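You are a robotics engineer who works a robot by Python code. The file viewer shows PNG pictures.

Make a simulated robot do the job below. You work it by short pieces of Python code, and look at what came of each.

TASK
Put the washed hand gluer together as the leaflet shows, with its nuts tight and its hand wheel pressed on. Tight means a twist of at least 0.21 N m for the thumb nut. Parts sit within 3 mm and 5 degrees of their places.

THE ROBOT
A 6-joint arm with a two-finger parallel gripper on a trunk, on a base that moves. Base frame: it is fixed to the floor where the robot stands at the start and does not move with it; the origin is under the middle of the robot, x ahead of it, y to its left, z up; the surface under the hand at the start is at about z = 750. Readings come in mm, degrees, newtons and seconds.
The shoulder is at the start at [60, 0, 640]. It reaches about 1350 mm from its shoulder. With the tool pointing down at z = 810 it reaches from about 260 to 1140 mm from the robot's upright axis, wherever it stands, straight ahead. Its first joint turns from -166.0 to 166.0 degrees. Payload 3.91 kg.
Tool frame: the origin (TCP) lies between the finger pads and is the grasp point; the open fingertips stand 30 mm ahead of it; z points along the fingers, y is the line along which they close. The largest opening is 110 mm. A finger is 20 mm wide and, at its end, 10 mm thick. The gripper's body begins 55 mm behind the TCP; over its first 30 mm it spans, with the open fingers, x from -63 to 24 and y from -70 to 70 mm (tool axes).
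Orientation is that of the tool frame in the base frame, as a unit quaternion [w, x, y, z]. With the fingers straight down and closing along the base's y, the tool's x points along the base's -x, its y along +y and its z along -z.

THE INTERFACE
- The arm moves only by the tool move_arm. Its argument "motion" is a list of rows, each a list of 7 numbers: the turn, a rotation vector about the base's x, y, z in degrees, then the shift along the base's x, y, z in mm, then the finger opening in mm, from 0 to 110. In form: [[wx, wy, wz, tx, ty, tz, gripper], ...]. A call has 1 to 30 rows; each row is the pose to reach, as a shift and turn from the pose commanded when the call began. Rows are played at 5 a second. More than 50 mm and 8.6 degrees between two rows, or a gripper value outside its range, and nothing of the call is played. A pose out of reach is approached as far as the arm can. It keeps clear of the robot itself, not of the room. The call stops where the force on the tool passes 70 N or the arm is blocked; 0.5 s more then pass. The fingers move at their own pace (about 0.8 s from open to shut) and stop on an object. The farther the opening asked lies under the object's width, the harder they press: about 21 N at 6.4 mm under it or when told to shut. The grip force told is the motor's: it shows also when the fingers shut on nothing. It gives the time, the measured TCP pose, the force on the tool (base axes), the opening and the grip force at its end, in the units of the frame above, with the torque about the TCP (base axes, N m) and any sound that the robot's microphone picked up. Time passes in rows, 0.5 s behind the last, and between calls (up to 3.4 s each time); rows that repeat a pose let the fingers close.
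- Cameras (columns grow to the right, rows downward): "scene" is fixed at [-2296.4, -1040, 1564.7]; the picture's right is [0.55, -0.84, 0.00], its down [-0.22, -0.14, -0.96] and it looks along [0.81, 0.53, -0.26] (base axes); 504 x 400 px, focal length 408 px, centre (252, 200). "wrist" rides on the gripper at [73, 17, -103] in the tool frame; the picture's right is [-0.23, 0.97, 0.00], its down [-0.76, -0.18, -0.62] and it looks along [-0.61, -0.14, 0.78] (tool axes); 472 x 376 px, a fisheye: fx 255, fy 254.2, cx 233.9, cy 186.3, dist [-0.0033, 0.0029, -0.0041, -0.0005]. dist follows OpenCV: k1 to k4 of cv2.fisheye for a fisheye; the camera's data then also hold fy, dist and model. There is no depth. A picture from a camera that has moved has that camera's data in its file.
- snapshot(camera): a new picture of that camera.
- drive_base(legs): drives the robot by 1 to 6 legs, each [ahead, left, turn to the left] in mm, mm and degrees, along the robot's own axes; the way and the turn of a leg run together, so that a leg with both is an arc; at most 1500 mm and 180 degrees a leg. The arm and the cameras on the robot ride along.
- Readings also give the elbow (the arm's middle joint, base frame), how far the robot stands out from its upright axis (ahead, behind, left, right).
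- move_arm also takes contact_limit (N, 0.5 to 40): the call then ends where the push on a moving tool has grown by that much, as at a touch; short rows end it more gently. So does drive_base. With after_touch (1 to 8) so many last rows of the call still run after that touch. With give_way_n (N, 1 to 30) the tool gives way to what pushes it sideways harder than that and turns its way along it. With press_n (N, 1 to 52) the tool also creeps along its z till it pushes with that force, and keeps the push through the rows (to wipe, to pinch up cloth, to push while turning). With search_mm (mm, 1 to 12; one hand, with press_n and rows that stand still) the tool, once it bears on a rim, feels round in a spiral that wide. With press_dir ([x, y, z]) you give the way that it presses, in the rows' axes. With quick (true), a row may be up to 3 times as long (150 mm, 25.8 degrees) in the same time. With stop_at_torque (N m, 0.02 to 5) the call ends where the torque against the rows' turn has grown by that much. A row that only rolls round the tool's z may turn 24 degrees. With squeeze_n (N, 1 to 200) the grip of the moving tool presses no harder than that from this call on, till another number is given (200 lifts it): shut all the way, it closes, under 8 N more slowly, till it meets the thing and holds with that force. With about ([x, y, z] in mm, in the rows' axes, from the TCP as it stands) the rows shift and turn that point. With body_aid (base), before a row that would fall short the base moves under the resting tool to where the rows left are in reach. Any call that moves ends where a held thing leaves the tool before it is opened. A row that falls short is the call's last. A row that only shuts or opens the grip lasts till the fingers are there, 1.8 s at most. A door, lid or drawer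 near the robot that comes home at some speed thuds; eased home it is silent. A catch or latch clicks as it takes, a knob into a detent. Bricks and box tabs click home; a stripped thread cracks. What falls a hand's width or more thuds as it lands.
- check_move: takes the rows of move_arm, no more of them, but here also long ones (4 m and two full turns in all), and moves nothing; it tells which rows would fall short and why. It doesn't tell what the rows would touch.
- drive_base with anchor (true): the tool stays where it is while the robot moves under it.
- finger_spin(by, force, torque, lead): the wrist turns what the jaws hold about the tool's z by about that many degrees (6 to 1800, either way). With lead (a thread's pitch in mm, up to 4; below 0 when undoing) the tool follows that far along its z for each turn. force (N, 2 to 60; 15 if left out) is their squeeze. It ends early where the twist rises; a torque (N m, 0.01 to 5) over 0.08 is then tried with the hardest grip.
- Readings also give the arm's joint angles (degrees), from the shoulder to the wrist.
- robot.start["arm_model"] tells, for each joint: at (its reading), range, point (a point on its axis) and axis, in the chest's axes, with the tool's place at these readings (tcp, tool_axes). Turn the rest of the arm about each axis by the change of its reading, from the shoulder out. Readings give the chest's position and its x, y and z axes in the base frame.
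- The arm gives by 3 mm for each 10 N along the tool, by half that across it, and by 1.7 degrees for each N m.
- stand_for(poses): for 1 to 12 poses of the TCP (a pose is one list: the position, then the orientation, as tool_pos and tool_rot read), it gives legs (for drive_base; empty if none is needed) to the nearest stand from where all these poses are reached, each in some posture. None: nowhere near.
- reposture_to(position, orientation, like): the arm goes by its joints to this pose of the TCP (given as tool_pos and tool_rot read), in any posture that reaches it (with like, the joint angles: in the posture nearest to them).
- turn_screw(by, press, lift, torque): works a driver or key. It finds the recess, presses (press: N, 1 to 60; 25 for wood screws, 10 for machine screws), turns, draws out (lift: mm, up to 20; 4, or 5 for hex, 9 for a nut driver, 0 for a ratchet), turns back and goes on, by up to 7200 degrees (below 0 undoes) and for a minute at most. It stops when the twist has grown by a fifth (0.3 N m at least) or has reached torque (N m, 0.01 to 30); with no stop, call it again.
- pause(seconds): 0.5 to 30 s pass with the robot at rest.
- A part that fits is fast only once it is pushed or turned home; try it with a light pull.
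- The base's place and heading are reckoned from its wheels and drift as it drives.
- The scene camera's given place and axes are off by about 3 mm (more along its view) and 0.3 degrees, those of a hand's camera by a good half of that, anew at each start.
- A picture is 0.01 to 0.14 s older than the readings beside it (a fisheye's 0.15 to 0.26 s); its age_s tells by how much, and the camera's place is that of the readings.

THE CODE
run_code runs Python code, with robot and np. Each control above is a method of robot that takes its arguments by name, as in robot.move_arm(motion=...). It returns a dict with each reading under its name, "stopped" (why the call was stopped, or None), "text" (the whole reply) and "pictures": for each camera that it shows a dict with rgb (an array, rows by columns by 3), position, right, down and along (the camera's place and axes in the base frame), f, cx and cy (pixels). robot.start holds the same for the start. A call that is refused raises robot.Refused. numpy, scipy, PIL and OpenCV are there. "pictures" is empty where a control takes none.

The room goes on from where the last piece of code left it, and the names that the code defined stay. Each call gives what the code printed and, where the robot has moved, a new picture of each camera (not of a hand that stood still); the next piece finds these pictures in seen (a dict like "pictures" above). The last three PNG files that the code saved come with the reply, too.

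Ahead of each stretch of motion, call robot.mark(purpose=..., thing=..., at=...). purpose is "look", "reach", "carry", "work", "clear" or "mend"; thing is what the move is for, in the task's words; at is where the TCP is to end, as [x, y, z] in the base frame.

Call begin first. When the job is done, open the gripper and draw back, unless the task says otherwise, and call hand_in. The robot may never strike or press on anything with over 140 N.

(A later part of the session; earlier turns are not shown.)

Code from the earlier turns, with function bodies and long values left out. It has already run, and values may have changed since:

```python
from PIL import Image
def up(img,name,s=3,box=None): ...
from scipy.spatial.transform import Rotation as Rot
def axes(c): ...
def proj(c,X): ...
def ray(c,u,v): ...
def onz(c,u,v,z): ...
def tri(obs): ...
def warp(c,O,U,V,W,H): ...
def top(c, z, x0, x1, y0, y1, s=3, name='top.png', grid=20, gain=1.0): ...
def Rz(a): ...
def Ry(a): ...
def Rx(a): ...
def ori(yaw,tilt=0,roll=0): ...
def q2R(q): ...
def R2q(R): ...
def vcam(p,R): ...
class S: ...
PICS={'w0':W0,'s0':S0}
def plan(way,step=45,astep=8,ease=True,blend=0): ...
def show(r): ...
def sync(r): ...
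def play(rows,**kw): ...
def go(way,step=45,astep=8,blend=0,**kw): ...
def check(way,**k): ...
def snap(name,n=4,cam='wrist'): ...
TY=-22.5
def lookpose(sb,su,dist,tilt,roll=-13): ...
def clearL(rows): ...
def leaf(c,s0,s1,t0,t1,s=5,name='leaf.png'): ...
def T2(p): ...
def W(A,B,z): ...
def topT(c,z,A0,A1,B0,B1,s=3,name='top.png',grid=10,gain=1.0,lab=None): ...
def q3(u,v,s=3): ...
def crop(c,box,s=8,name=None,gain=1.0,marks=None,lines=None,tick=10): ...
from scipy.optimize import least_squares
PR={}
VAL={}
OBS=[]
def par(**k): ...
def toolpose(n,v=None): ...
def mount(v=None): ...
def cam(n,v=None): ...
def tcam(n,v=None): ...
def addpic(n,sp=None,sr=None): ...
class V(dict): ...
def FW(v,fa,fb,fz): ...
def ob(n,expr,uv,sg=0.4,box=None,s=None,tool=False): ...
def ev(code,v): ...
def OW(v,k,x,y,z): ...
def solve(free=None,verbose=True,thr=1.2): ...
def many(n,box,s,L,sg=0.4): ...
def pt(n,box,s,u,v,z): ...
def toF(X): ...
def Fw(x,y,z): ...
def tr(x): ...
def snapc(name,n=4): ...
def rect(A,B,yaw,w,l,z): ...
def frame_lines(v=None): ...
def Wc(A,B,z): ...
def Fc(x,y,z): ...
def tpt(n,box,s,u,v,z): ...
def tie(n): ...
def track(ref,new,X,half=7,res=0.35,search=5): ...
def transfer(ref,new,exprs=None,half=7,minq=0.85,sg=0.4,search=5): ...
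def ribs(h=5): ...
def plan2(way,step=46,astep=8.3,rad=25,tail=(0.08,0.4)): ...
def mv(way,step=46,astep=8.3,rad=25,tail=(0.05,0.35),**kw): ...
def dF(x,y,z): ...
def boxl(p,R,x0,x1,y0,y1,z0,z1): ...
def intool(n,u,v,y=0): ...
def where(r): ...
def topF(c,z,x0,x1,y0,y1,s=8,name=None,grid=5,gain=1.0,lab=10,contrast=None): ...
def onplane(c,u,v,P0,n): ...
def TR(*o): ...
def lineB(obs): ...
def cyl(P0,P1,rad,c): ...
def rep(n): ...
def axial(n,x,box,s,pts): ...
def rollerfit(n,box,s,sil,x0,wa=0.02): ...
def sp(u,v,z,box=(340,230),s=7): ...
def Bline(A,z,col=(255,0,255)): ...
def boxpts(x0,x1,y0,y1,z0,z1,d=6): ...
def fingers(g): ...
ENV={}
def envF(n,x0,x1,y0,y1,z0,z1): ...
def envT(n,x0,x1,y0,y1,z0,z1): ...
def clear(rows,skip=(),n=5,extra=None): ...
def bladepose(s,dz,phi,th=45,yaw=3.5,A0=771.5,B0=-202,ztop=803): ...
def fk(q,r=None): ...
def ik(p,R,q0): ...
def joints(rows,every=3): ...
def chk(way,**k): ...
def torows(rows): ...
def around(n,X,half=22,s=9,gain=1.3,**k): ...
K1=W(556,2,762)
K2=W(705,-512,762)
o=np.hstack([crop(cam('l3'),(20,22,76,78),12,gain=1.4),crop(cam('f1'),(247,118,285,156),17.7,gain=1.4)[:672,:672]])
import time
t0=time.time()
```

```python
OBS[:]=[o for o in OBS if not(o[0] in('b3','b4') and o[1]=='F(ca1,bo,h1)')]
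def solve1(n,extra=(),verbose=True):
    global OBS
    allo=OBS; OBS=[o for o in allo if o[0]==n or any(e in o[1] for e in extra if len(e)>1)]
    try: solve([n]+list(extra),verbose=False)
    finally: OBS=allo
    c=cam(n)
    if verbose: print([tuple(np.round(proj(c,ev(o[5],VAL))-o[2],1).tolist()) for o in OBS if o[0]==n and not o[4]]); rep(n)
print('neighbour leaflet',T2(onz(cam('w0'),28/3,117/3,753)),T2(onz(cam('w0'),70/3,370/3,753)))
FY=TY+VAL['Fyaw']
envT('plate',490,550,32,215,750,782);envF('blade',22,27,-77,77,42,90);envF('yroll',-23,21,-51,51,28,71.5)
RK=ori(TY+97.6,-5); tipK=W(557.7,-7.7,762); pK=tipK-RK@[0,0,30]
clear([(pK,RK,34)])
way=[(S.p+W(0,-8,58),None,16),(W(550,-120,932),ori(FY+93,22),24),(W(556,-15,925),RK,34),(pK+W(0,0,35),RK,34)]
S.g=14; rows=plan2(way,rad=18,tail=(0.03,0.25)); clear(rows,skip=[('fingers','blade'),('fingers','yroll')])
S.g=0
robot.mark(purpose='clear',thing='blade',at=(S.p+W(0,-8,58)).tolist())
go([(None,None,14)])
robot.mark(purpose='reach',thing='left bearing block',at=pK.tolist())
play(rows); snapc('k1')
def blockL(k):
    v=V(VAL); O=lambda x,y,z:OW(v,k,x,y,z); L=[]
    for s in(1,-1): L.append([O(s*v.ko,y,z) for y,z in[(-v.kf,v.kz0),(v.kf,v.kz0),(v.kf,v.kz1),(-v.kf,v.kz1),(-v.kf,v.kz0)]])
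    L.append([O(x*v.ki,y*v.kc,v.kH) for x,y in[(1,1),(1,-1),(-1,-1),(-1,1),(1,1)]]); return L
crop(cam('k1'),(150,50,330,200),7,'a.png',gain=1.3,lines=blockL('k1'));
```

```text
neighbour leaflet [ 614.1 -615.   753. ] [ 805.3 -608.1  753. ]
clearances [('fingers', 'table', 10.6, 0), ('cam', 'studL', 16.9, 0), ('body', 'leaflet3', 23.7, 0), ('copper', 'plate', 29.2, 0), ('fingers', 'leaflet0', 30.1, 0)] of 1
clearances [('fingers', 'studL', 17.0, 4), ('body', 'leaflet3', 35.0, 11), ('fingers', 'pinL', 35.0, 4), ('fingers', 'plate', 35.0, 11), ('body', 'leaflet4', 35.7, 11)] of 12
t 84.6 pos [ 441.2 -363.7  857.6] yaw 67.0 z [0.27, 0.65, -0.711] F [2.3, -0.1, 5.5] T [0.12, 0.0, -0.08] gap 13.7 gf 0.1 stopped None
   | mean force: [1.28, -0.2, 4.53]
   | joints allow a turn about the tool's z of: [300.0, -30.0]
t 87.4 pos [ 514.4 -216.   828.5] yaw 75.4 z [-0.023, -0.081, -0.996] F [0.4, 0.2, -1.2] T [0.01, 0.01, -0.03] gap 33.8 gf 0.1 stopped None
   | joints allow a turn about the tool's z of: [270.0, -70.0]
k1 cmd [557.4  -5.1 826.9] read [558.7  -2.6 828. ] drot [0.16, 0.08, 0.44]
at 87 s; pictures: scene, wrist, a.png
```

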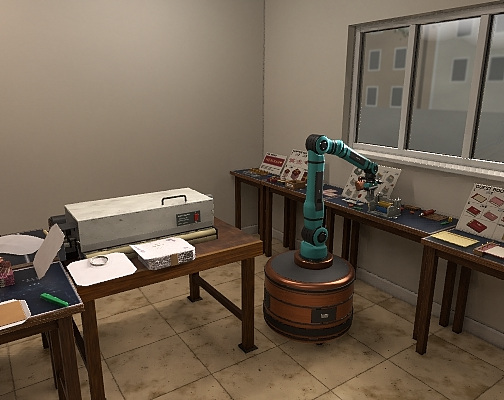

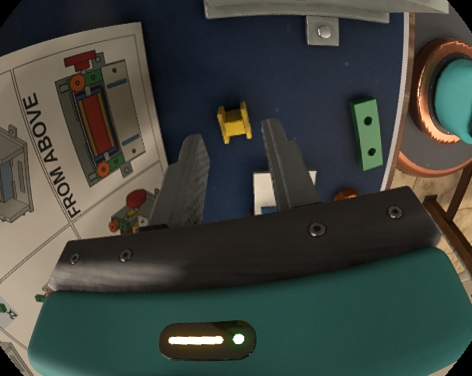

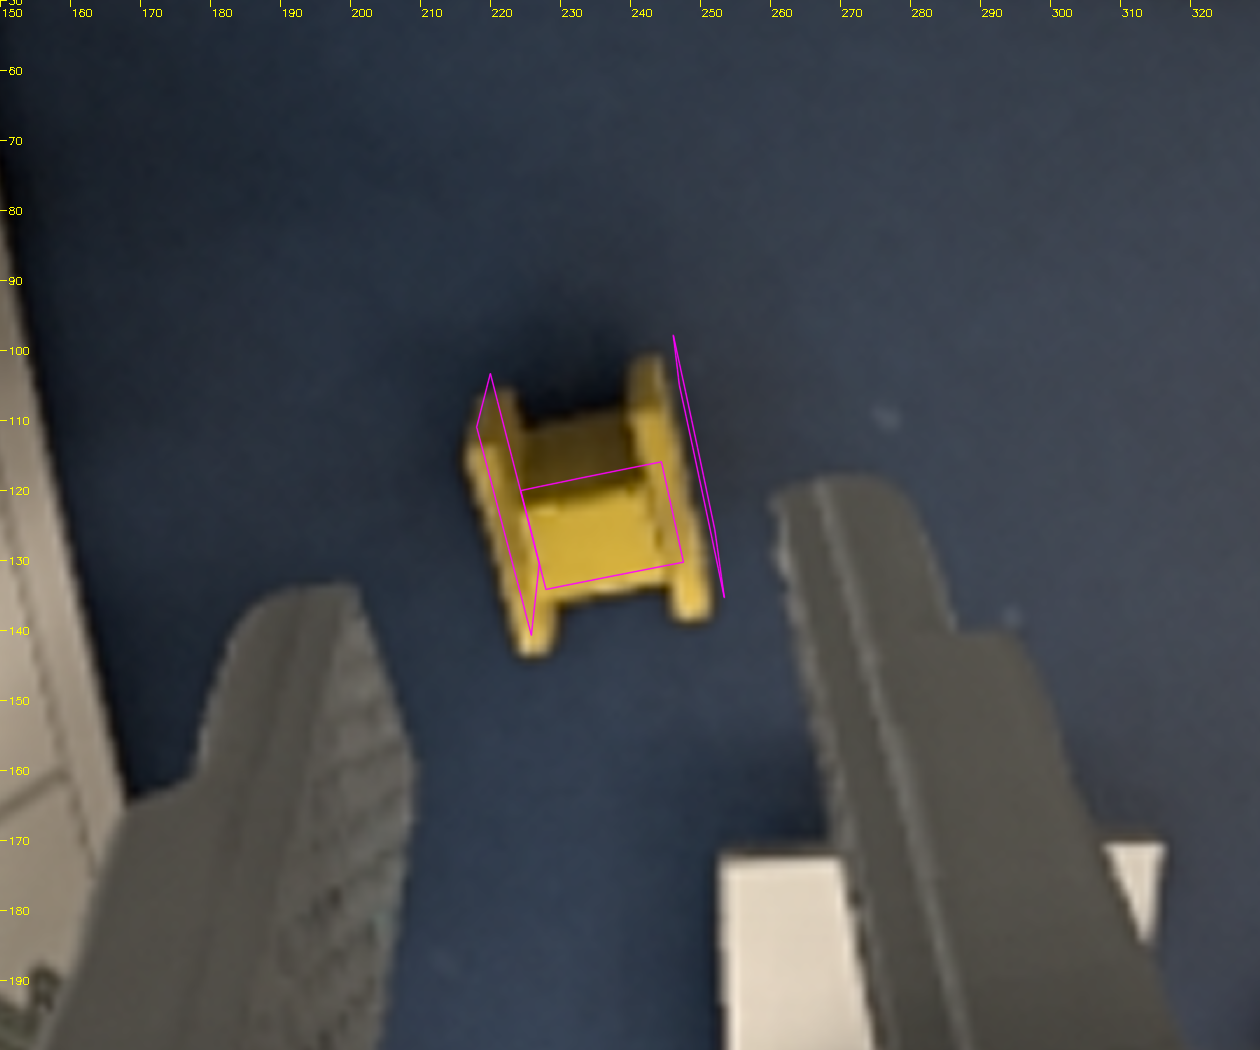

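```python
r=mv([(S.p+W(-.3,-.3,-35.5),None,32)],tail=(0.3,))
assert abs(r['ft_force'][2])<4
r=go([(None,None,5)]); snapc('k2')
RKP=ori(FY,-5); SA=-0.85; BP=76.0
robot.mark(purpose='carry',thing='left bearing block',at=Fw(SA,BP,95).tolist())
tip=Fw(SA,BP,122)
way=[(S.p+W(0,0,90),None,None),(W(535,-55,935),ori(FY+35,-5),None),(tip+W(0,0,22)-RKP@[0,0,30],RKP,None),(tip-RKP@[0,0,30],RKP,None)]
held=boxpts(-11,11,-9.5,9.5,14,41,4)
rows=plan2(way,rad=15,tail=(0.03,0.25)); clear(rows,extra=held,skip=['table'])
play(rows); r=robot.pause(seconds=0.5); S.last=r; snapc('k3')
crop(cam('k3'),(130,20,350,210),6,'a.png',gain=1.2,lines=frame_lines());
```

```text
t 88.5 pos [ 513.6 -216.7  792.2] yaw 75.4 z [-0.023, -0.081, -0.996] F [0.6, 0.2, -0.3] T [-0.01, 0.01, 0.0] gap 32.8 gf 0.1 stopped None
   | joints allow a turn about the tool's z of: [260.0, -70.0]
t 89.2 pos [ 513.3 -216.6  792.1] yaw 75.4 z [-0.023, -0.081, -0.996] F [0.7, -0.9, 0.3] T [-0.03, -0.03, 0.03] gap 17.9 gf 21.3 stopped None
   | mean force: [0.14, 0.3, 0.06]
   | joints allow a turn about the tool's z of: [260.0, -70.0]
k2 cmd [557.1  -5.4 791.4] read [557.   -3.4 793.6] drot [0.25, 0.13, 0.49]
clearances [('held', 'studL', 0.6, 14), ('fingers', 'studL', 1.5, 15), ('held', 'pinL', 2.6, 15), ('held', 'highL', 9.0, 15), ('fingers', 'pinL', 13.6, 15)] of 16
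t 92.7 pos [ 446.1 -287.5  914.2] yaw -22.3 z [-0.082, 0.028, -0.996] F [-0.2, 0.0, 0.4] T [0.0, -0.02, 0.01] gap 17.9 gf 20.7 stopped None
   | joints allow a turn about the tool's z of: [180.0, -150.0]
k3 cmd [523.2 -95.9 912.7] read [524.8 -94.3 915.6] drot [-0.31, -0.0, 0.41]
at 93 s; pictures: scene, wrist, a.png
```

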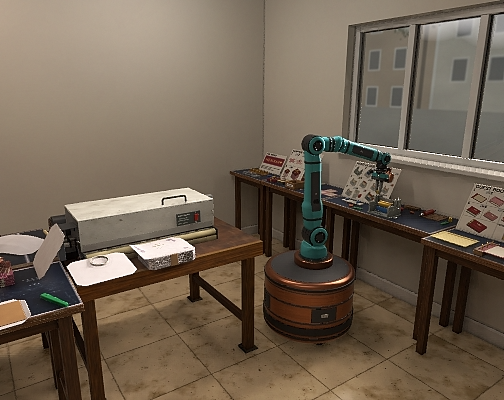

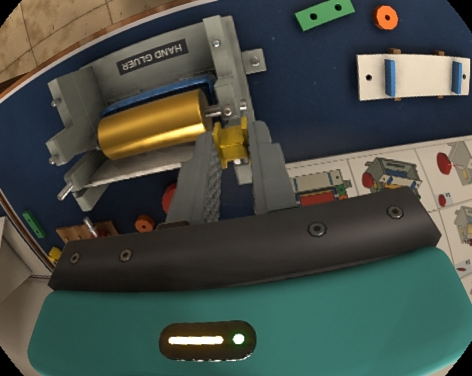

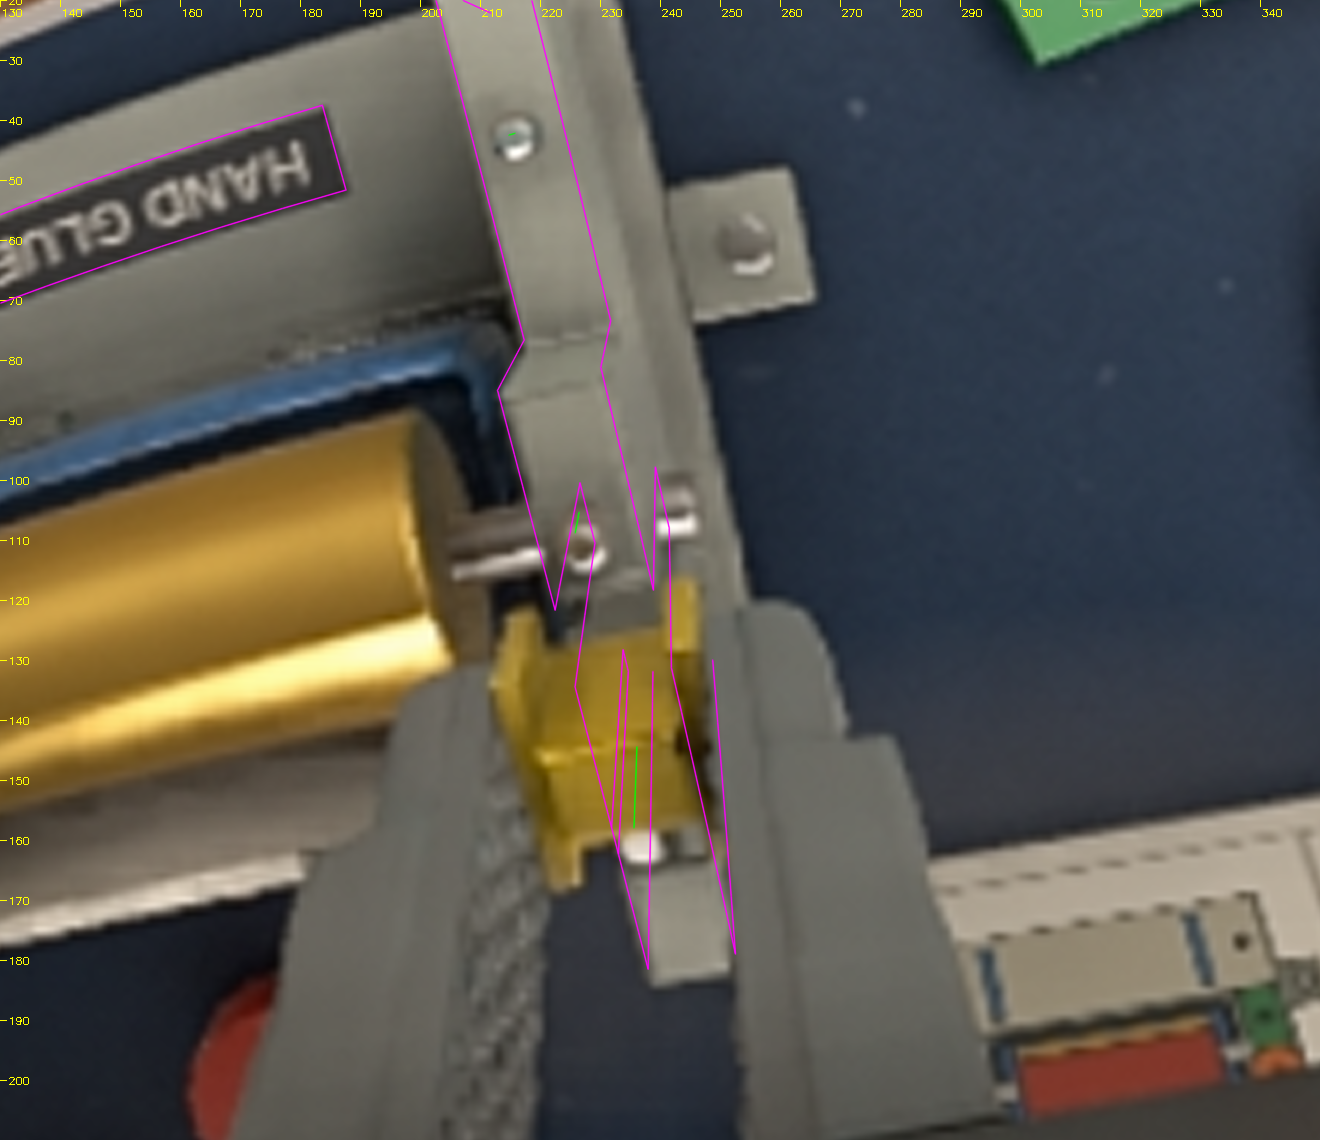

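```python
crop(cam('k3'),(200,98,270,190),12,'a.png',gain=1.2)
crop(cam('k3'),(35,60,135,215),7,'b.png',gain=1.2,lines=frame_lines());
```

```text
at 93 s; pictures: a.png, b.png
```

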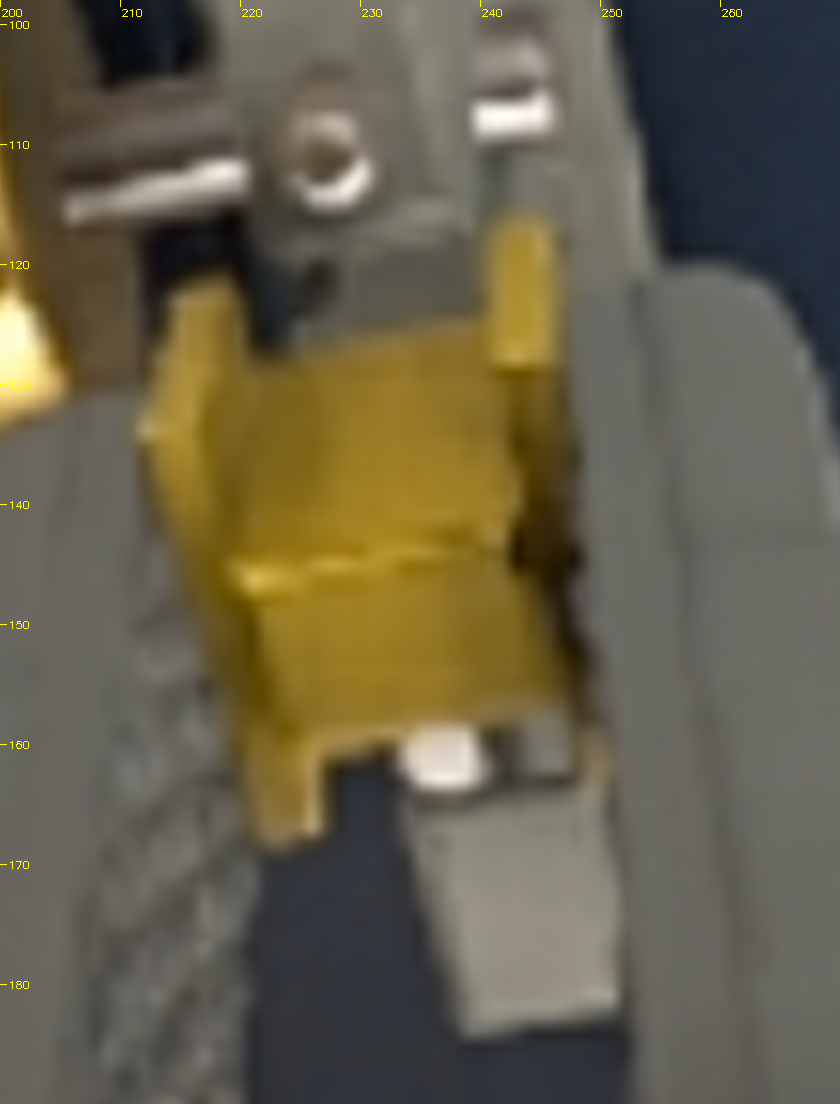

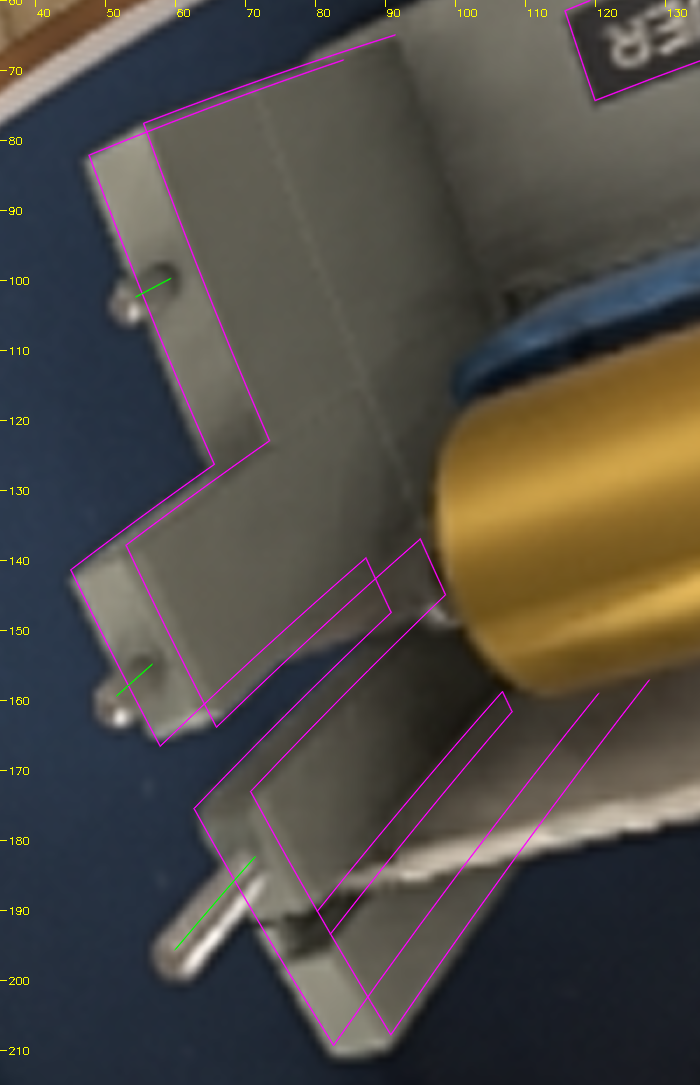

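```python
for k in 'xyz': PR['k3_'+k]=(0,1.2)
many('k3',(130,20),6,[('F(p1,bp,h1+hp)',516,140),('F(la0,lb,0)',325,107),('F(la1,lb,0)',346,190),('F(luga0,lugb,lugz)',791,167),('F(luga1,lugb,lugz)',817,299)],.5)
many('k3',(200,98),12,[('F(p2,bp,h2+hp)',328,163),('F(p3,bp,h2+hs)',443,748)],.5)
many('k3',(35,60),7,[('F(p1,-bp,h1+hp)',130,305),('F(p2,-bp,h2+hp)',117,705),('F(p3,-bp,h2+hs)',175,957),('F(ca0,-bo,h1)',85,160),('F(la1,-lb,0)',596,102)],.6)
solve1('k3')
def heldfit(n,box,s,L,x0,sig,R00):
    """pose of a held part in the tool frame: x=(pos3, rotvec3 deg); part axes at rest = R00"""
    c=tcam(n)
    def pose(x): return np.array(x[:3]),Rot.from_rotvec(np.radians(x[3:6])).as_matrix()@R00
    def f(x):
        t,Rr=pose(x); return np.r_[np.concatenate([(proj(c,t+Rr@np.array(q,float))-[box[0]+u/s,box[1]+v/s])/.5 for q,u,v in L]),(x-np.array(x0))/np.array(sig)]
    r=least_squares(f,x0,loss='soft_l1'); print('held',r.x,'res',np.round(r.fun[:-6]*.5,1)); return pose(r.x)
def inframe(n,pose,pts):
    p,R=toolpose(n); t,Rr=pose
    for nm,q in pts.items(): print('  ',nm,toF(T2(p+R@(t+Rr@np.array(q,float)))))
    Rw=R@Rr; print('   axes',[np.round(T2(Rw[:,i]),3).tolist() for i in range(3)])
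# block axes: x along a, y along b, z up; origin at the core's bottom
R00=RKP.T@Rz(FY)
Lk=[((-11,-6.5,3.7),228,275),((-11,-9.5,3.7),178,285),((-11,6.5,3.7),487,225),((-11,9.5,3.7),553,215),((-11,-9.5,23.2),135,432),((-11,6.5,23.2),493,368),((-11,9.5,23.2),558,363),((-5,-6.5,27),228,570),((-5,6.5,27),505,530),((11,-6.5,23.2),325,835),((11,-9.5,23.2),265,850),((5,-6.5,27),290,765)]
HK=heldfit('k3',(200,98),12,Lk,[0,0,41,0,0,0],[2,.5,1.5,1,2,1],R00)
inframe('k3',HK,dict(bottom=(0,0,0),top=(0,0,27)))
```

```text
[(-0.0, 0.1), (0.2, 0.1), (0.6, 0.5), (-0.6, -0.5), (-0.4, 0.1), (-0.1, -0.8), (0.0, 0.1), (0.5, -0.3), (-0.3, 0.1), (-0.1, 0.6), (0.2, -0.1), (0.0, 0.2)]
k3 tcp in frame [  2.3  77.  153. ] yaw 0.51 z*100 [ -8.4  -0.7 -99.6] true-cmd [0.5 1.  1.1]
held [-0.5  0.1 41.9 -0.4  0.9  0.4] res [ 0.6  0.   0.   0.2  0.2 -0.1 -0.4 -0.3  0.4  0.5 -0.2 -0.1 -0.1 -0.8  0.3  0.7  1.2 -0.7 -0.5  0.2 -0.5 -0.1 -0.4  0.4]
   bottom [ -0.7  76.9 111.2]
   top [ -0.4  76.8 138.2]
   axes [[1.0, -0.0, -0.012], [0.0, 1.0, 0.001], [0.012, -0.001, 1.0]]
at 93 s; pictures: none, as the robot has not moved
```

```python
p0=S.p.copy()
r=go([(p0+dF(-.3,-.9,-4),None,None),(p0+dF(-.3,-.9,-60),None,None)],step=5,contact_limit=4); where(r)
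snapc('k4');crop(cam('k4'),(130,20,350,210),6,'a.png',gain=1.2);
```

```text
t 96.7 pos [ 446.6 -287.5  856.3] yaw -22.3 z [-0.082, 0.028, -0.996] F [-0.4, -0.8, 2.0] T [0.02, 0.02, 0.01] gap 17.9 gf 21.1 stopped stopped in row 13: the force on the tool changed by as much as was asked; the commanded pose now lies on the row's line, as far along as the tool got
   | joints allow a turn about the tool's z of: [180.0, -160.0]
   | stopped in row 13: the force on the tool changed by as much as was asked; the commanded pose now lies on the row's line, as far along as the tool got
F(table) [-0.1 -0.9  2. ] T [10.8 26.1 10. ] contact A,B if vertical [-13.1   5.4] tcp [ 1.2 77.2 95.5]
k4 cmd [522.6 -94.7 856.3] read [525.1 -95.6 857.3] drot [0.1, 0.06, 0.07]
at 97 s; pictures: scene, wrist, a.png
```

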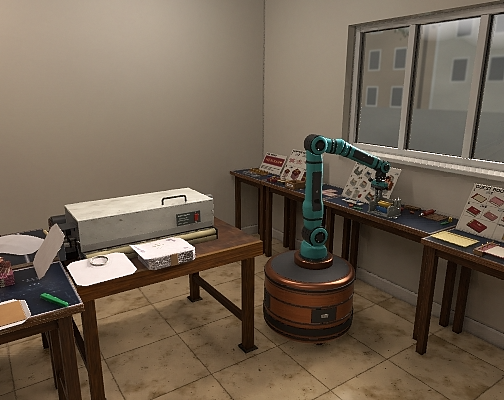

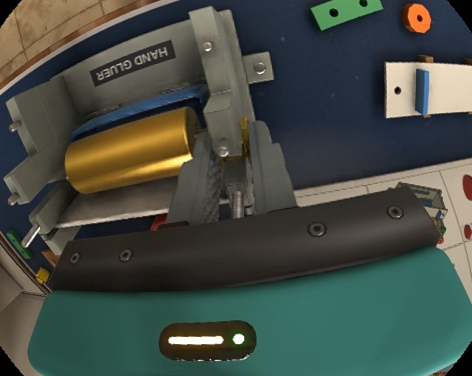

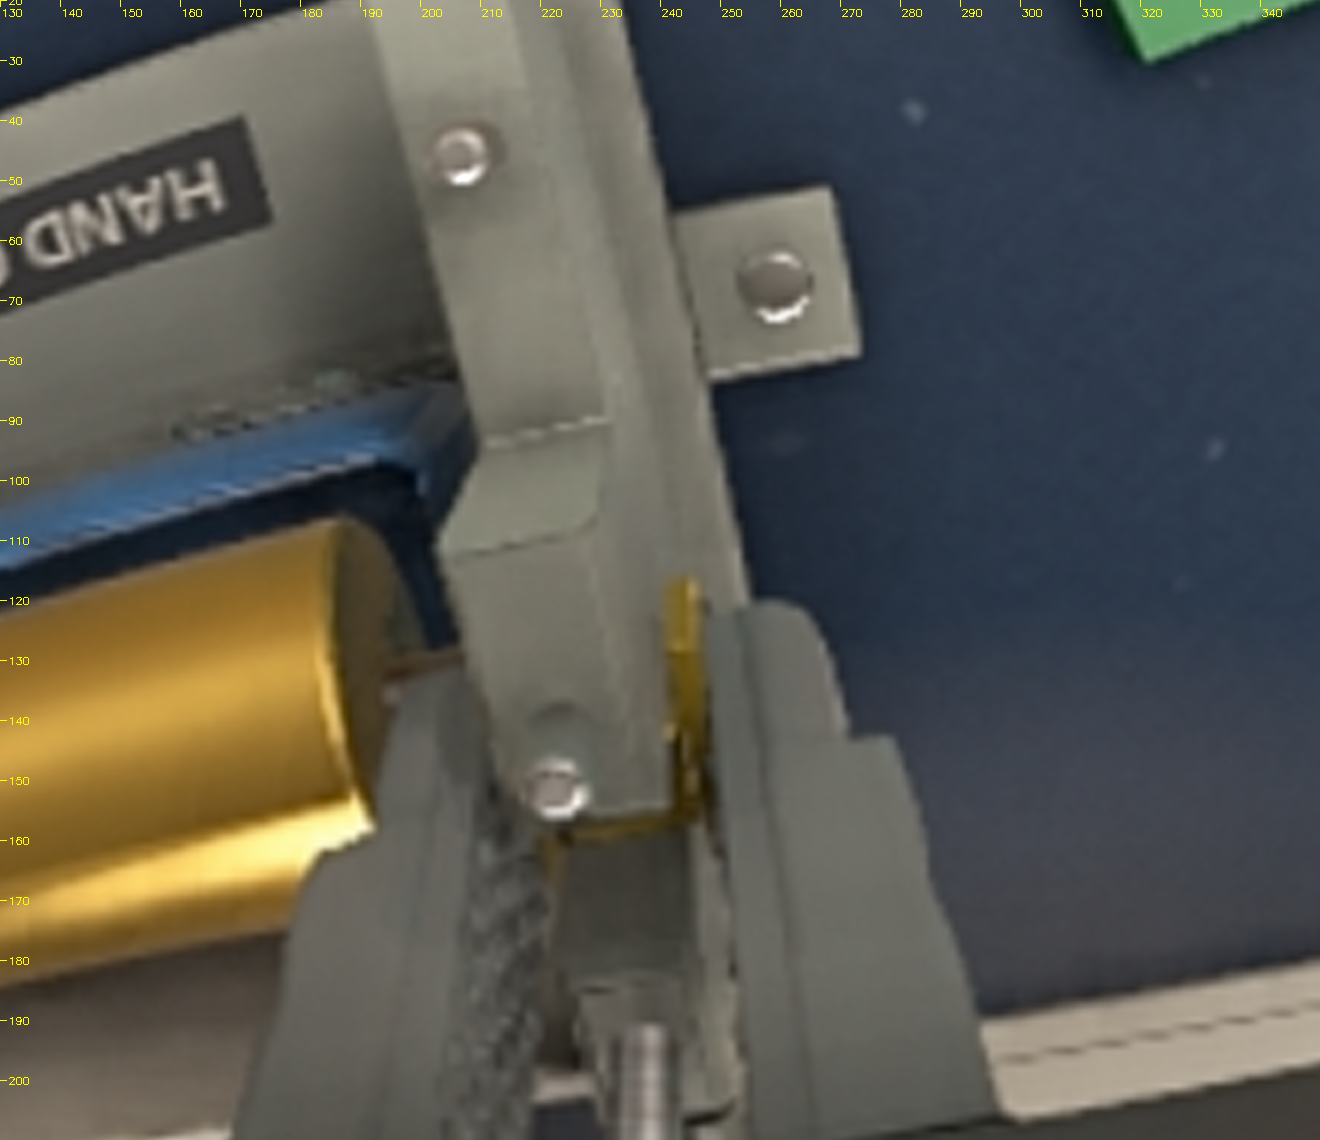

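```python
def resync(n):
    p,R=toolpose(n); S.p=(S.p+p)/2; S.R=Rot.from_matrix([S.R,R]).mean().as_matrix()
resync('k4')
envT('leaflet2',612,815,-1000,-605,750,1020); envT('cradle',655,790,-465,-320,750,759); envT('green2',612,674,-531,-511,750,761)
RK=ori(TY+37,15); tipK=W(718.6,-514.9,763); pK=tipK-RK@[0,0,30]
clear([(pK,RK,34)])
robot.mark(purpose='clear',thing='left bearing block',at=(S.p+W(0,0,68)).tolist())
go([(None,None,25)])
way=[(S.p+W(0,0,85),None,25),(W(560,-250,935),ori(TY+12,5),34),(W(650,-470,870),RK,34),(pK-RK@[0,0,35],RK,34)]
rows=plan2(way,rad=22,tail=(0.03,0.25)); clear(rows[1:],skip=[('fingers','yroll')],n=7)
robot.mark(purpose='reach',thing='right bearing block',at=pK.tolist())
play(rows); snapc('k5')
crop(cam('k5'),(150,50,330,200),7,'a.png',gain=1.3,lines=blockL('k2'));
```

```text
clearances [('wrist', 'leaflet2', -8.5, 0), ('body', 'leaflet2', -0.0, 0), ('fingers', 'table', 9.9, 0), ('cam', 'leaflet2', 17.4, 0), ('flange', 'leaflet2', 21.3, 0)] of 1
t 97.2 pos [ 447.1 -288.8  856. ] yaw -22.3 z [-0.077, 0.035, -0.996] F [0.3, -0.7, 0.2] T [0.01, 0.02, 0.02] gap 25.0 gf 0.1 stopped None
   | mean force: [-0.34, -0.3, 0.18]
   | joints allow a turn about the tool's z of: [180.0, -160.0]
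clearances [('wrist', 'leaflet2', -13.8, 13), ('body', 'leaflet2', -5.5, 13), ('cam', 'leaflet2', 12.0, 13), ('flange', 'leaflet2', 15.8, 13), ('fingers', 'studR', 23.0, 4), ('fingers', 'studL', 25.7, 0), ('fingers', 'highR', 36.2, 4)] of 14
t 100.8 pos [ 450.  -755.   824.8] yaw 14.3 z [0.255, 0.07, -0.964] F [0.7, 0.5, -0.1] T [0.01, -0.02, 0.01] gap 33.9 gf 0.0 stopped None
   | joints allow a turn about the tool's z of: [250.0, -80.0]
k5 cmd [ 705.2 -525.   825.8] read [ 705.8 -526.5  825.1] drot [0.36, -0.2, -0.18]
at 101 s; pictures: scene, wrist, a.png
```

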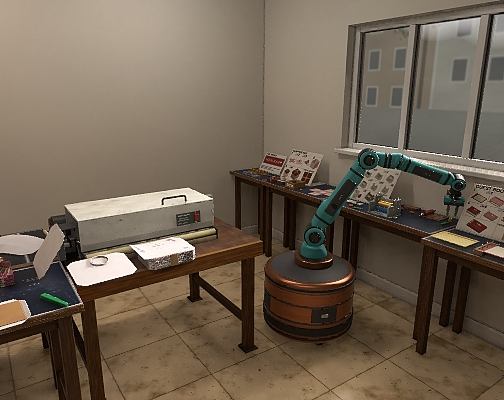

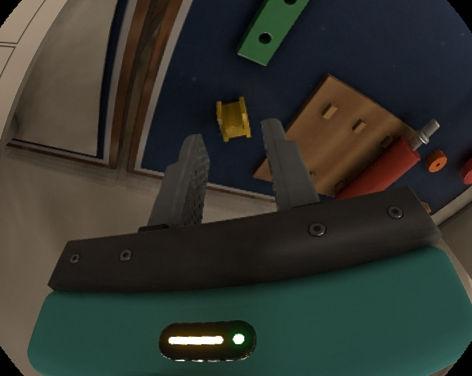

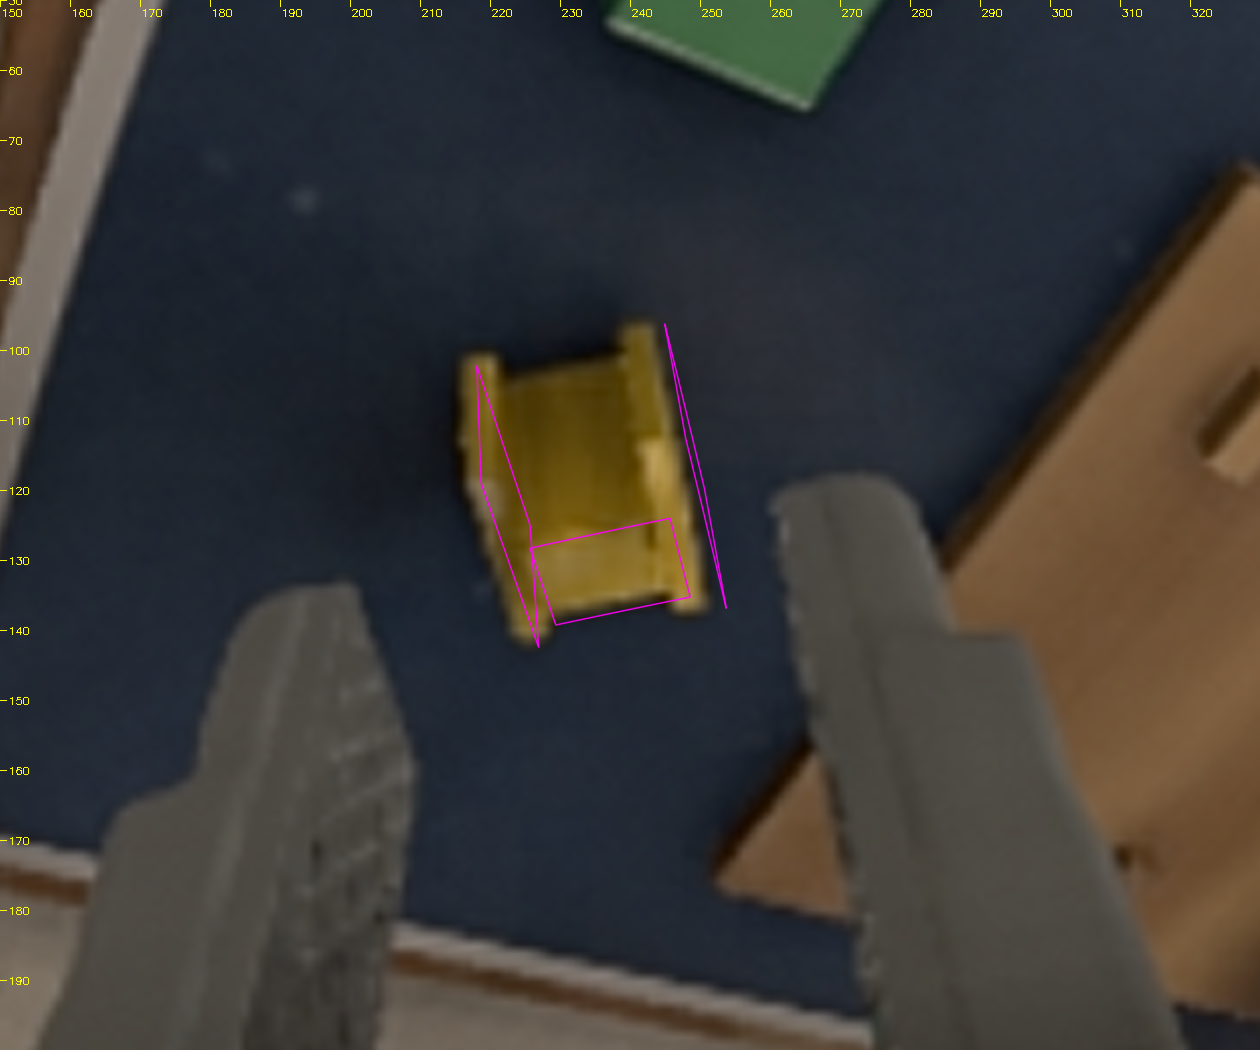

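```python
c=cam('k5')
crop(c,(0,0,160,240),5,'a.png',gain=1.5,lines=[[W(614,-612,751),W(810,-612,751)],[W(614,-612,751),W(750,-612,1020)]])
snap('s10',8,'scene')
o=[crop(PICS[k],(430,160,504,250),9,gain=1.3) for k in('s1','s10')];Image.fromarray(np.hstack(o)).save('b.png')
print([T2(onz(c,u,v,751)) for u,v in[(108,30),(98,155)]])
```

```text
[array([ 685.4, -615.2,  751. ]), array([ 804.4, -612.9,  751. ])]
at 101 s; pictures: a.png, b.png
```

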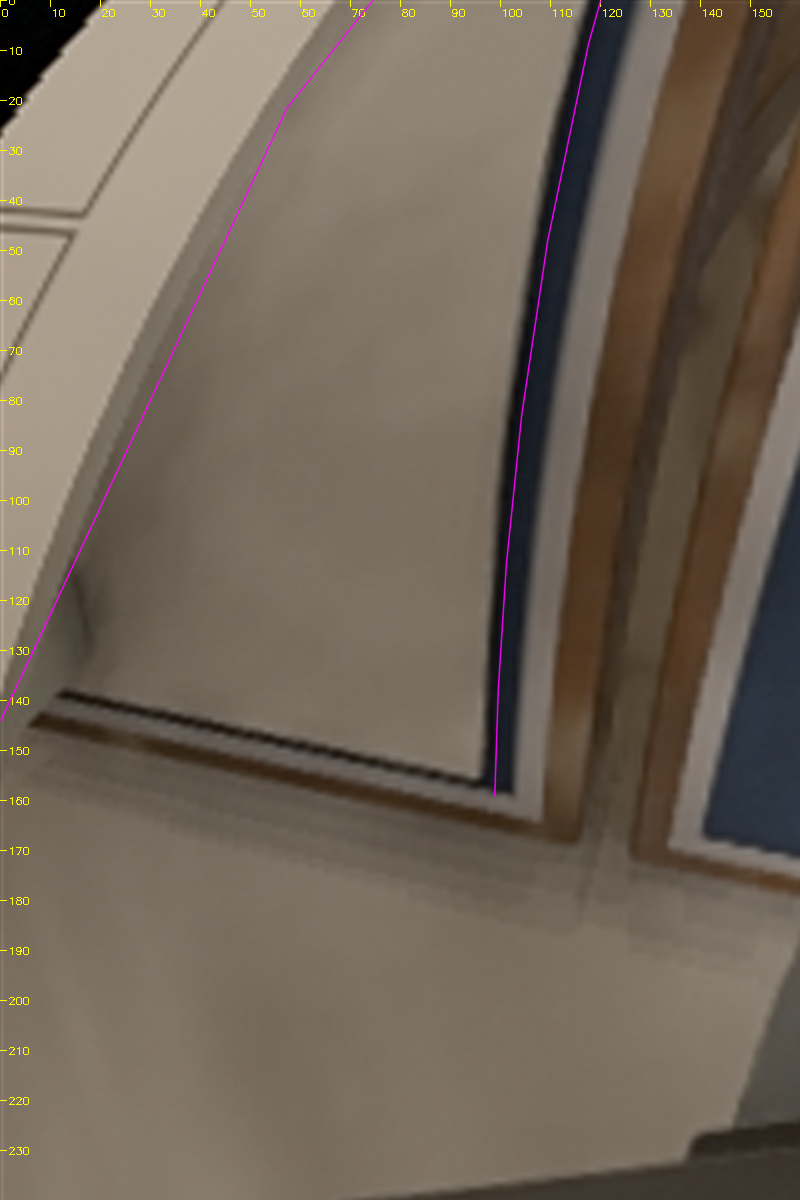

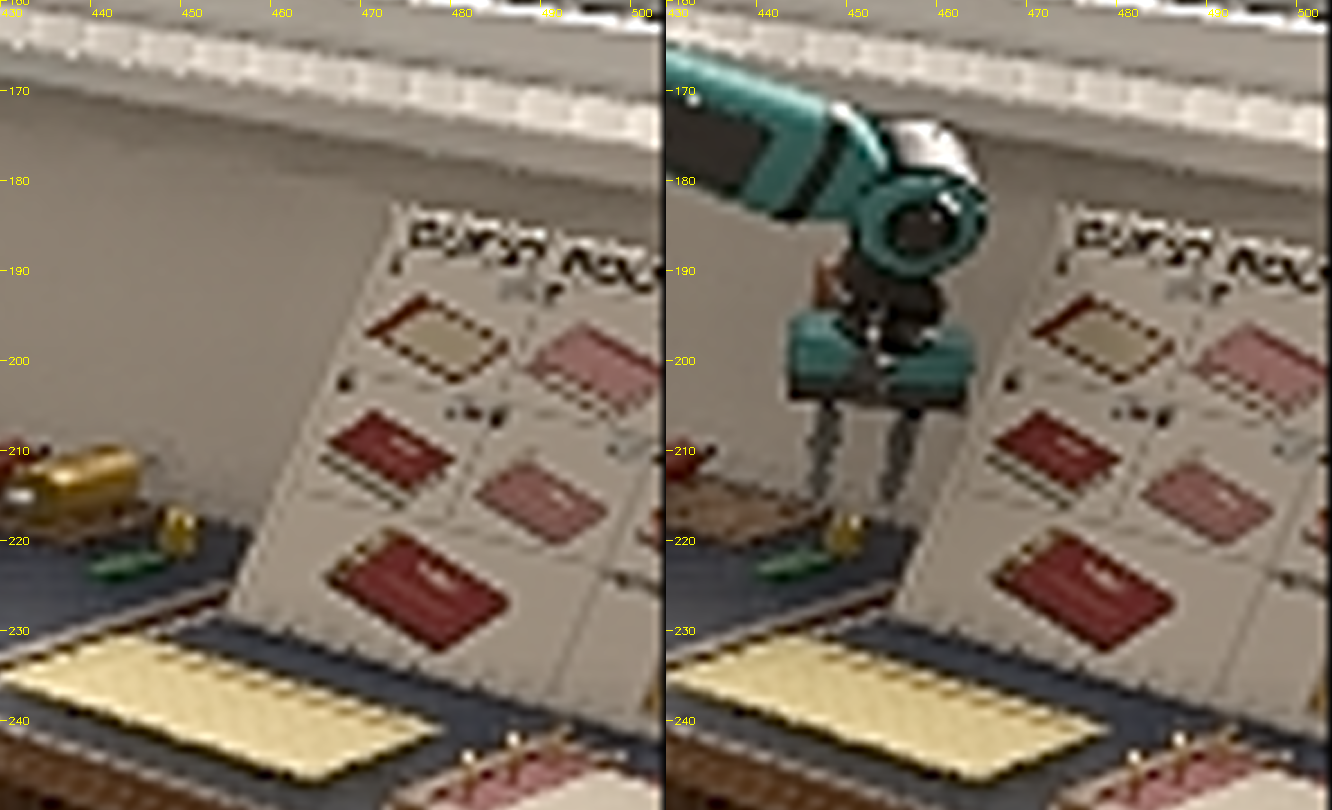

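```python
del ENV['leaflet2']
for i in range(10): envT('leaf2_%d'%i,612+i*12,815-i*6,-1000,-613,750+i*27,777+i*27)
_clear=clear
def minclear(rows,skip=(),extra=None):
    import io,contextlib,ast
    f=io.StringIO()
    with contextlib.redirect_stdout(f): clear(rows,skip=skip,extra=extra,n=5)
    t=f.getvalue(); print(t,end=''); return ast.literal_eval(t[len('clearances '):t.rindex(' of ')])[0][2]
r=mv([(S.p+S.R@[0,0,35],None,32)],tail=(0.3,))
assert abs(r['ft_force'][2])<4
r=go([(None,None,5)]); snapc('k6')
RKP=ori(FY,15)
robot.mark(purpose='carry',thing='right bearing block',at=Fw(-8,-BP,95).tolist())
tip=Fw(SA,-BP,123.5)
way=[(S.p+W(-25,12,60),None,None),(W(570,-340,925),ori(FY+8,15),None),(tip+W(0,-5,32)-RKP@[0,0,30],RKP,None),(tip-RKP@[0,0,30],RKP,None)]
held=boxpts(-11,11,-9.5,9.5,14,42,4)@Ry(15).T; held=held-Ry(15)@[0,0,30]+[0,0,30]
rows=plan2(way,rad=15,tail=(0.03,0.25))
m=minclear(rows[:-3],extra=held,skip=['table'])
if m>4:
    play(rows); r=robot.pause(seconds=0.5); S.last=r; snapc('k7')
    crop(cam('k7'),(150,20,430,230),5,'a.png',gain=1.2,lines=frame_lines());crop(cam('k7'),(200,98,270,190),12,'b.png',gain=1.2)
```

```text
t 101.7 pos [ 458.5 -753.2  791.8] yaw 14.4 z [0.25, 0.073, -0.965] F [0.1, 0.1, -0.8] T [0.0, 0.02, -0.01] gap 33.0 gf 0.1 stopped None
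   | joints allow a turn about the tool's z of: [250.0, -80.0]
t 102.3 pos [ 458.8 -753.1  792.2] yaw 14.4 z [0.25, 0.073, -0.965] F [0.0, -0.3, 0.2] T [0.01, -0.02, -0.01] gap 18.0 gf 21.0 stopped None
   | mean force: [-0.45, 0.13, 0.2]
   | joints allow a turn about the tool's z of: [250.0, -80.0]
k6 cmd [ 712.4 -519.6  792. ] read [ 712.6 -519.4  792.3] drot [0.49, 0.04, -0.18]
clearances [('body', 'leaf2_6', 16.1, 0), ('body', 'leaf2_5', 17.6, 0), ('body', 'leaf2_4', 22.0, 0), ('body', 'leaf2_7', 22.8, 0), ('held', 'studR', 23.3, 7)] of 8
t 104.9 pos [ 377.3 -424.   913. ] yaw -22.7 z [0.245, -0.1, -0.964] F [-0.2, 0.6, -0.3] T [0.0, 0.0, -0.01] gap 17.9 gf 21.1 stopped None
   | joints allow a turn about the tool's z of: [210.0, -130.0]
k7 cmd [ 512.5 -247.9  913.3] read [ 512.6 -248.5  914.6] drot [0.03, -0.43, 0.03]
at 105 s; pictures: scene, wrist, a.png, b.png
```

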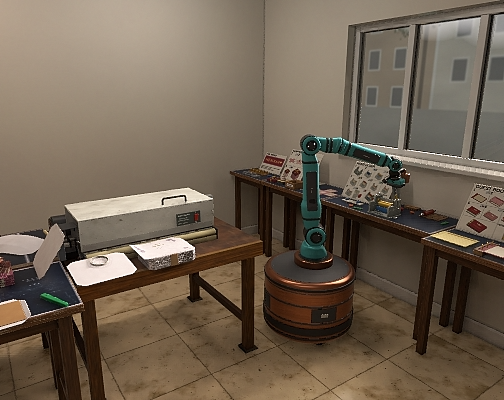

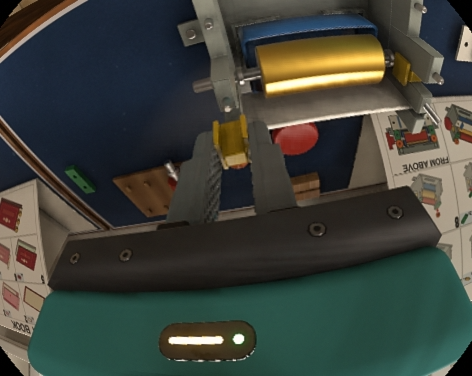

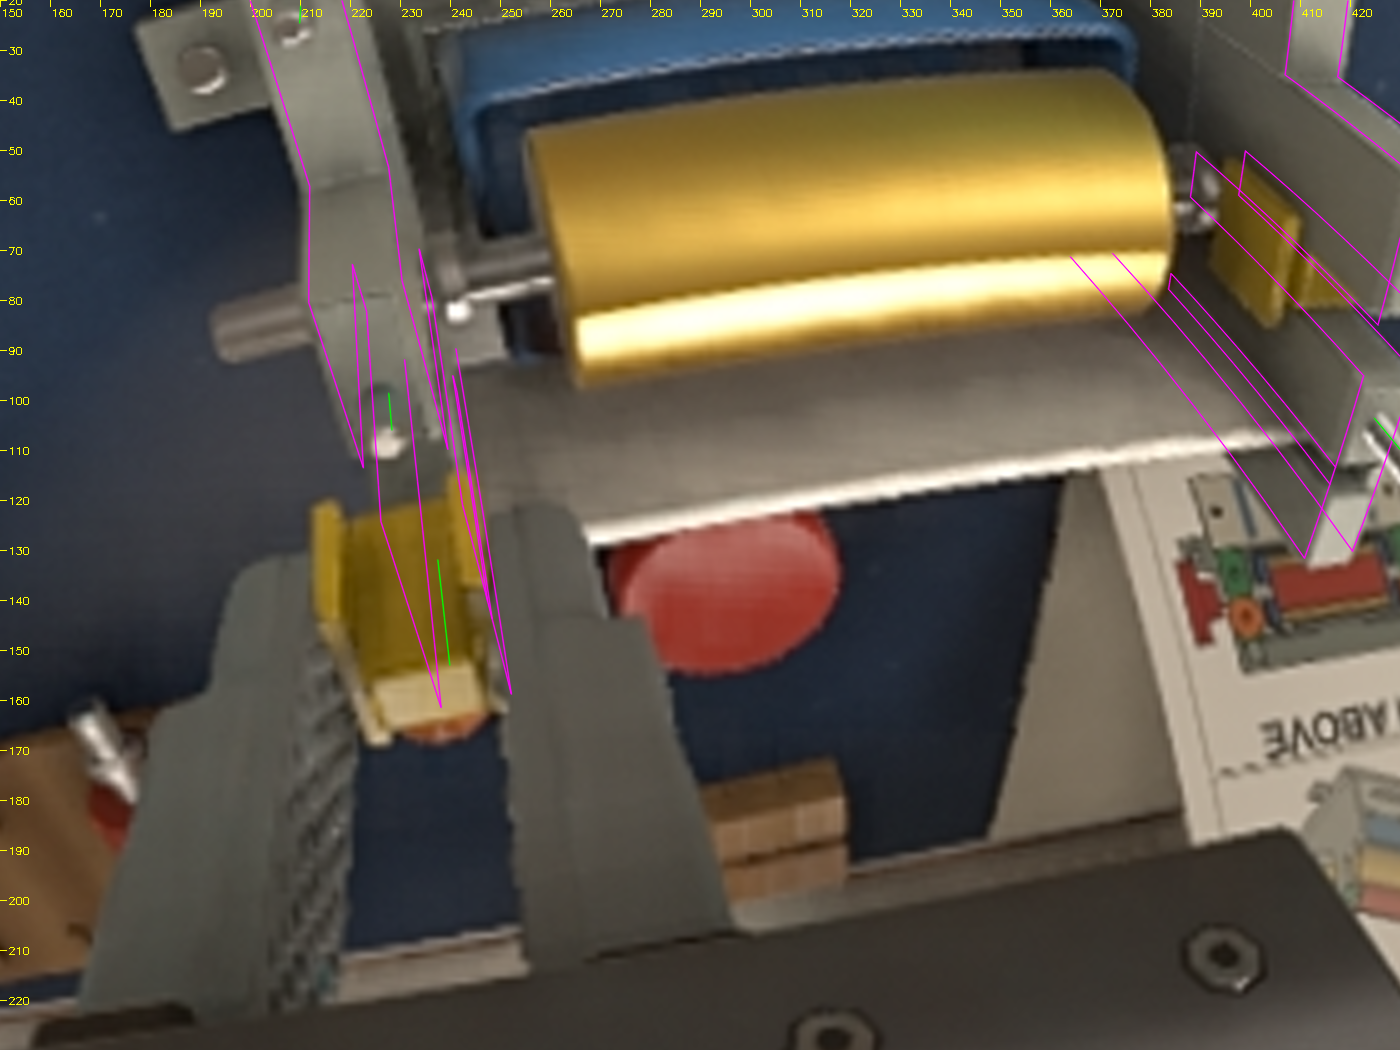

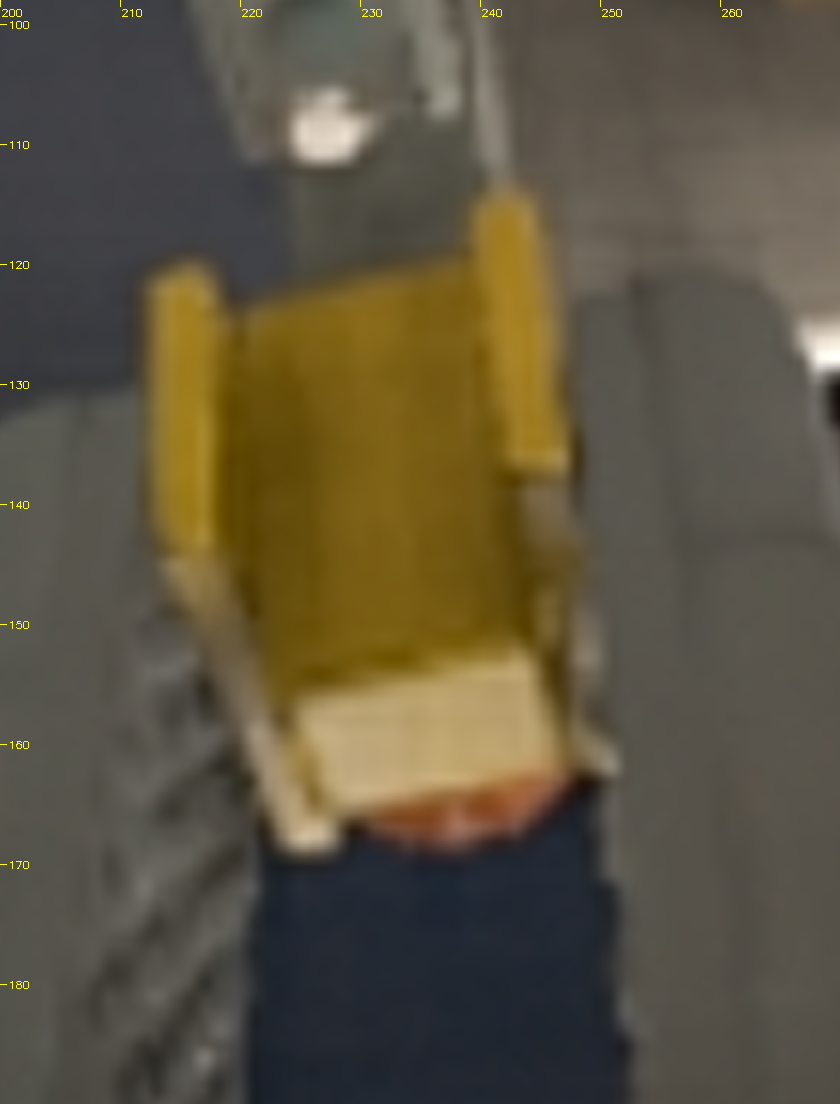

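```python
for k in 'xyz': PR['k7_'+k]=(0,1.2)
crop(cam('k7'),(400,0,460,135),8,'a.png',gain=1.2,lines=frame_lines())
many('k7',(150,20),5,[('F(p1,-bp,h1+hp)',291,31),('F(p2,-bp,h2+hp)',387,440),('F(luga0,-lugb,lugz)',134,30),('F(luga1,-lugb,lugz)',174,132),('F(ca2,bi,h2)',1307,567),('F(ca1,bi,h1)',1285,75),('F(ca1,-bo,h1)',306,191),('F(ca1,-bi,h1)',388,174)],.6)
many('k7',(150,20),5,[('F(ca1,-bi,h2)',403,287)],1.)
ob('k7','W(d1A,d1B,zt)',(100,216),.6,(150,20),5)
solve1('k7')
R00=RKP.T@Rz(FY)
Lk=[((-11,-6.5,3.7),213,265),((-11,-9.5,3.7),148,280),((-11,6.5,3.7),473,200),((-11,9.5,3.7),538,188),((-11,-9.5,23.2),157,558),((-11,6.5,23.2),508,476),((-11,9.5,23.2),572,468),((-5,-6.5,27),285,695),((-5,6.5,27),540,650),((11,-6.5,23.2),340,848),((11,-9.5,23.2),280,858),((5,-6.5,27),330,815),((5,6.5,27),572,768)]
HK=heldfit('k7',(200,98),12,Lk,[3,0,41.6,0,0,0],[2,.5,1.5,1,2,1],R00)
inframe('k7',HK,dict(bottom=(0,0,0),top=(0,0,27)))
```

```text
[(0.6, -0.4), (0.1, -0.1), (0.4, -1.2), (0.6, 0.1), (-0.4, -0.7), (0.2, 0.6), (-0.2, 0.3), (-0.7, -0.1), (-1.1, 0.4), (-0.1, 0.9)]
k7 tcp in frame [ -8.7 -76.  152.3] yaw -0.03 z*100 [ 26.5   0.3 -96.4] true-cmd [-0.1 -0.  -0.2]
held [ 4.  -0.1 41.4  0.   1.3 -0.5] res [-0.1 -0.1  0.3 -0.2 -0.1  0.5 -0.5  0.4 -0.  -0.1  0.   0.4  0.3 -0.1 -2.1 -0.3  0.3 -1.4  0.1 -0.5  0.3 -0.3 -1.2  1.   1.   0.5]
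   bottom [ -1.6 -75.9 111.3]
   top [ -1.2 -76.  138.3]
   axes [[1.0, 0.005, -0.016], [-0.005, 1.0, 0.002], [0.016, -0.002, 1.0]]
at 105 s; pictures: a.png
```

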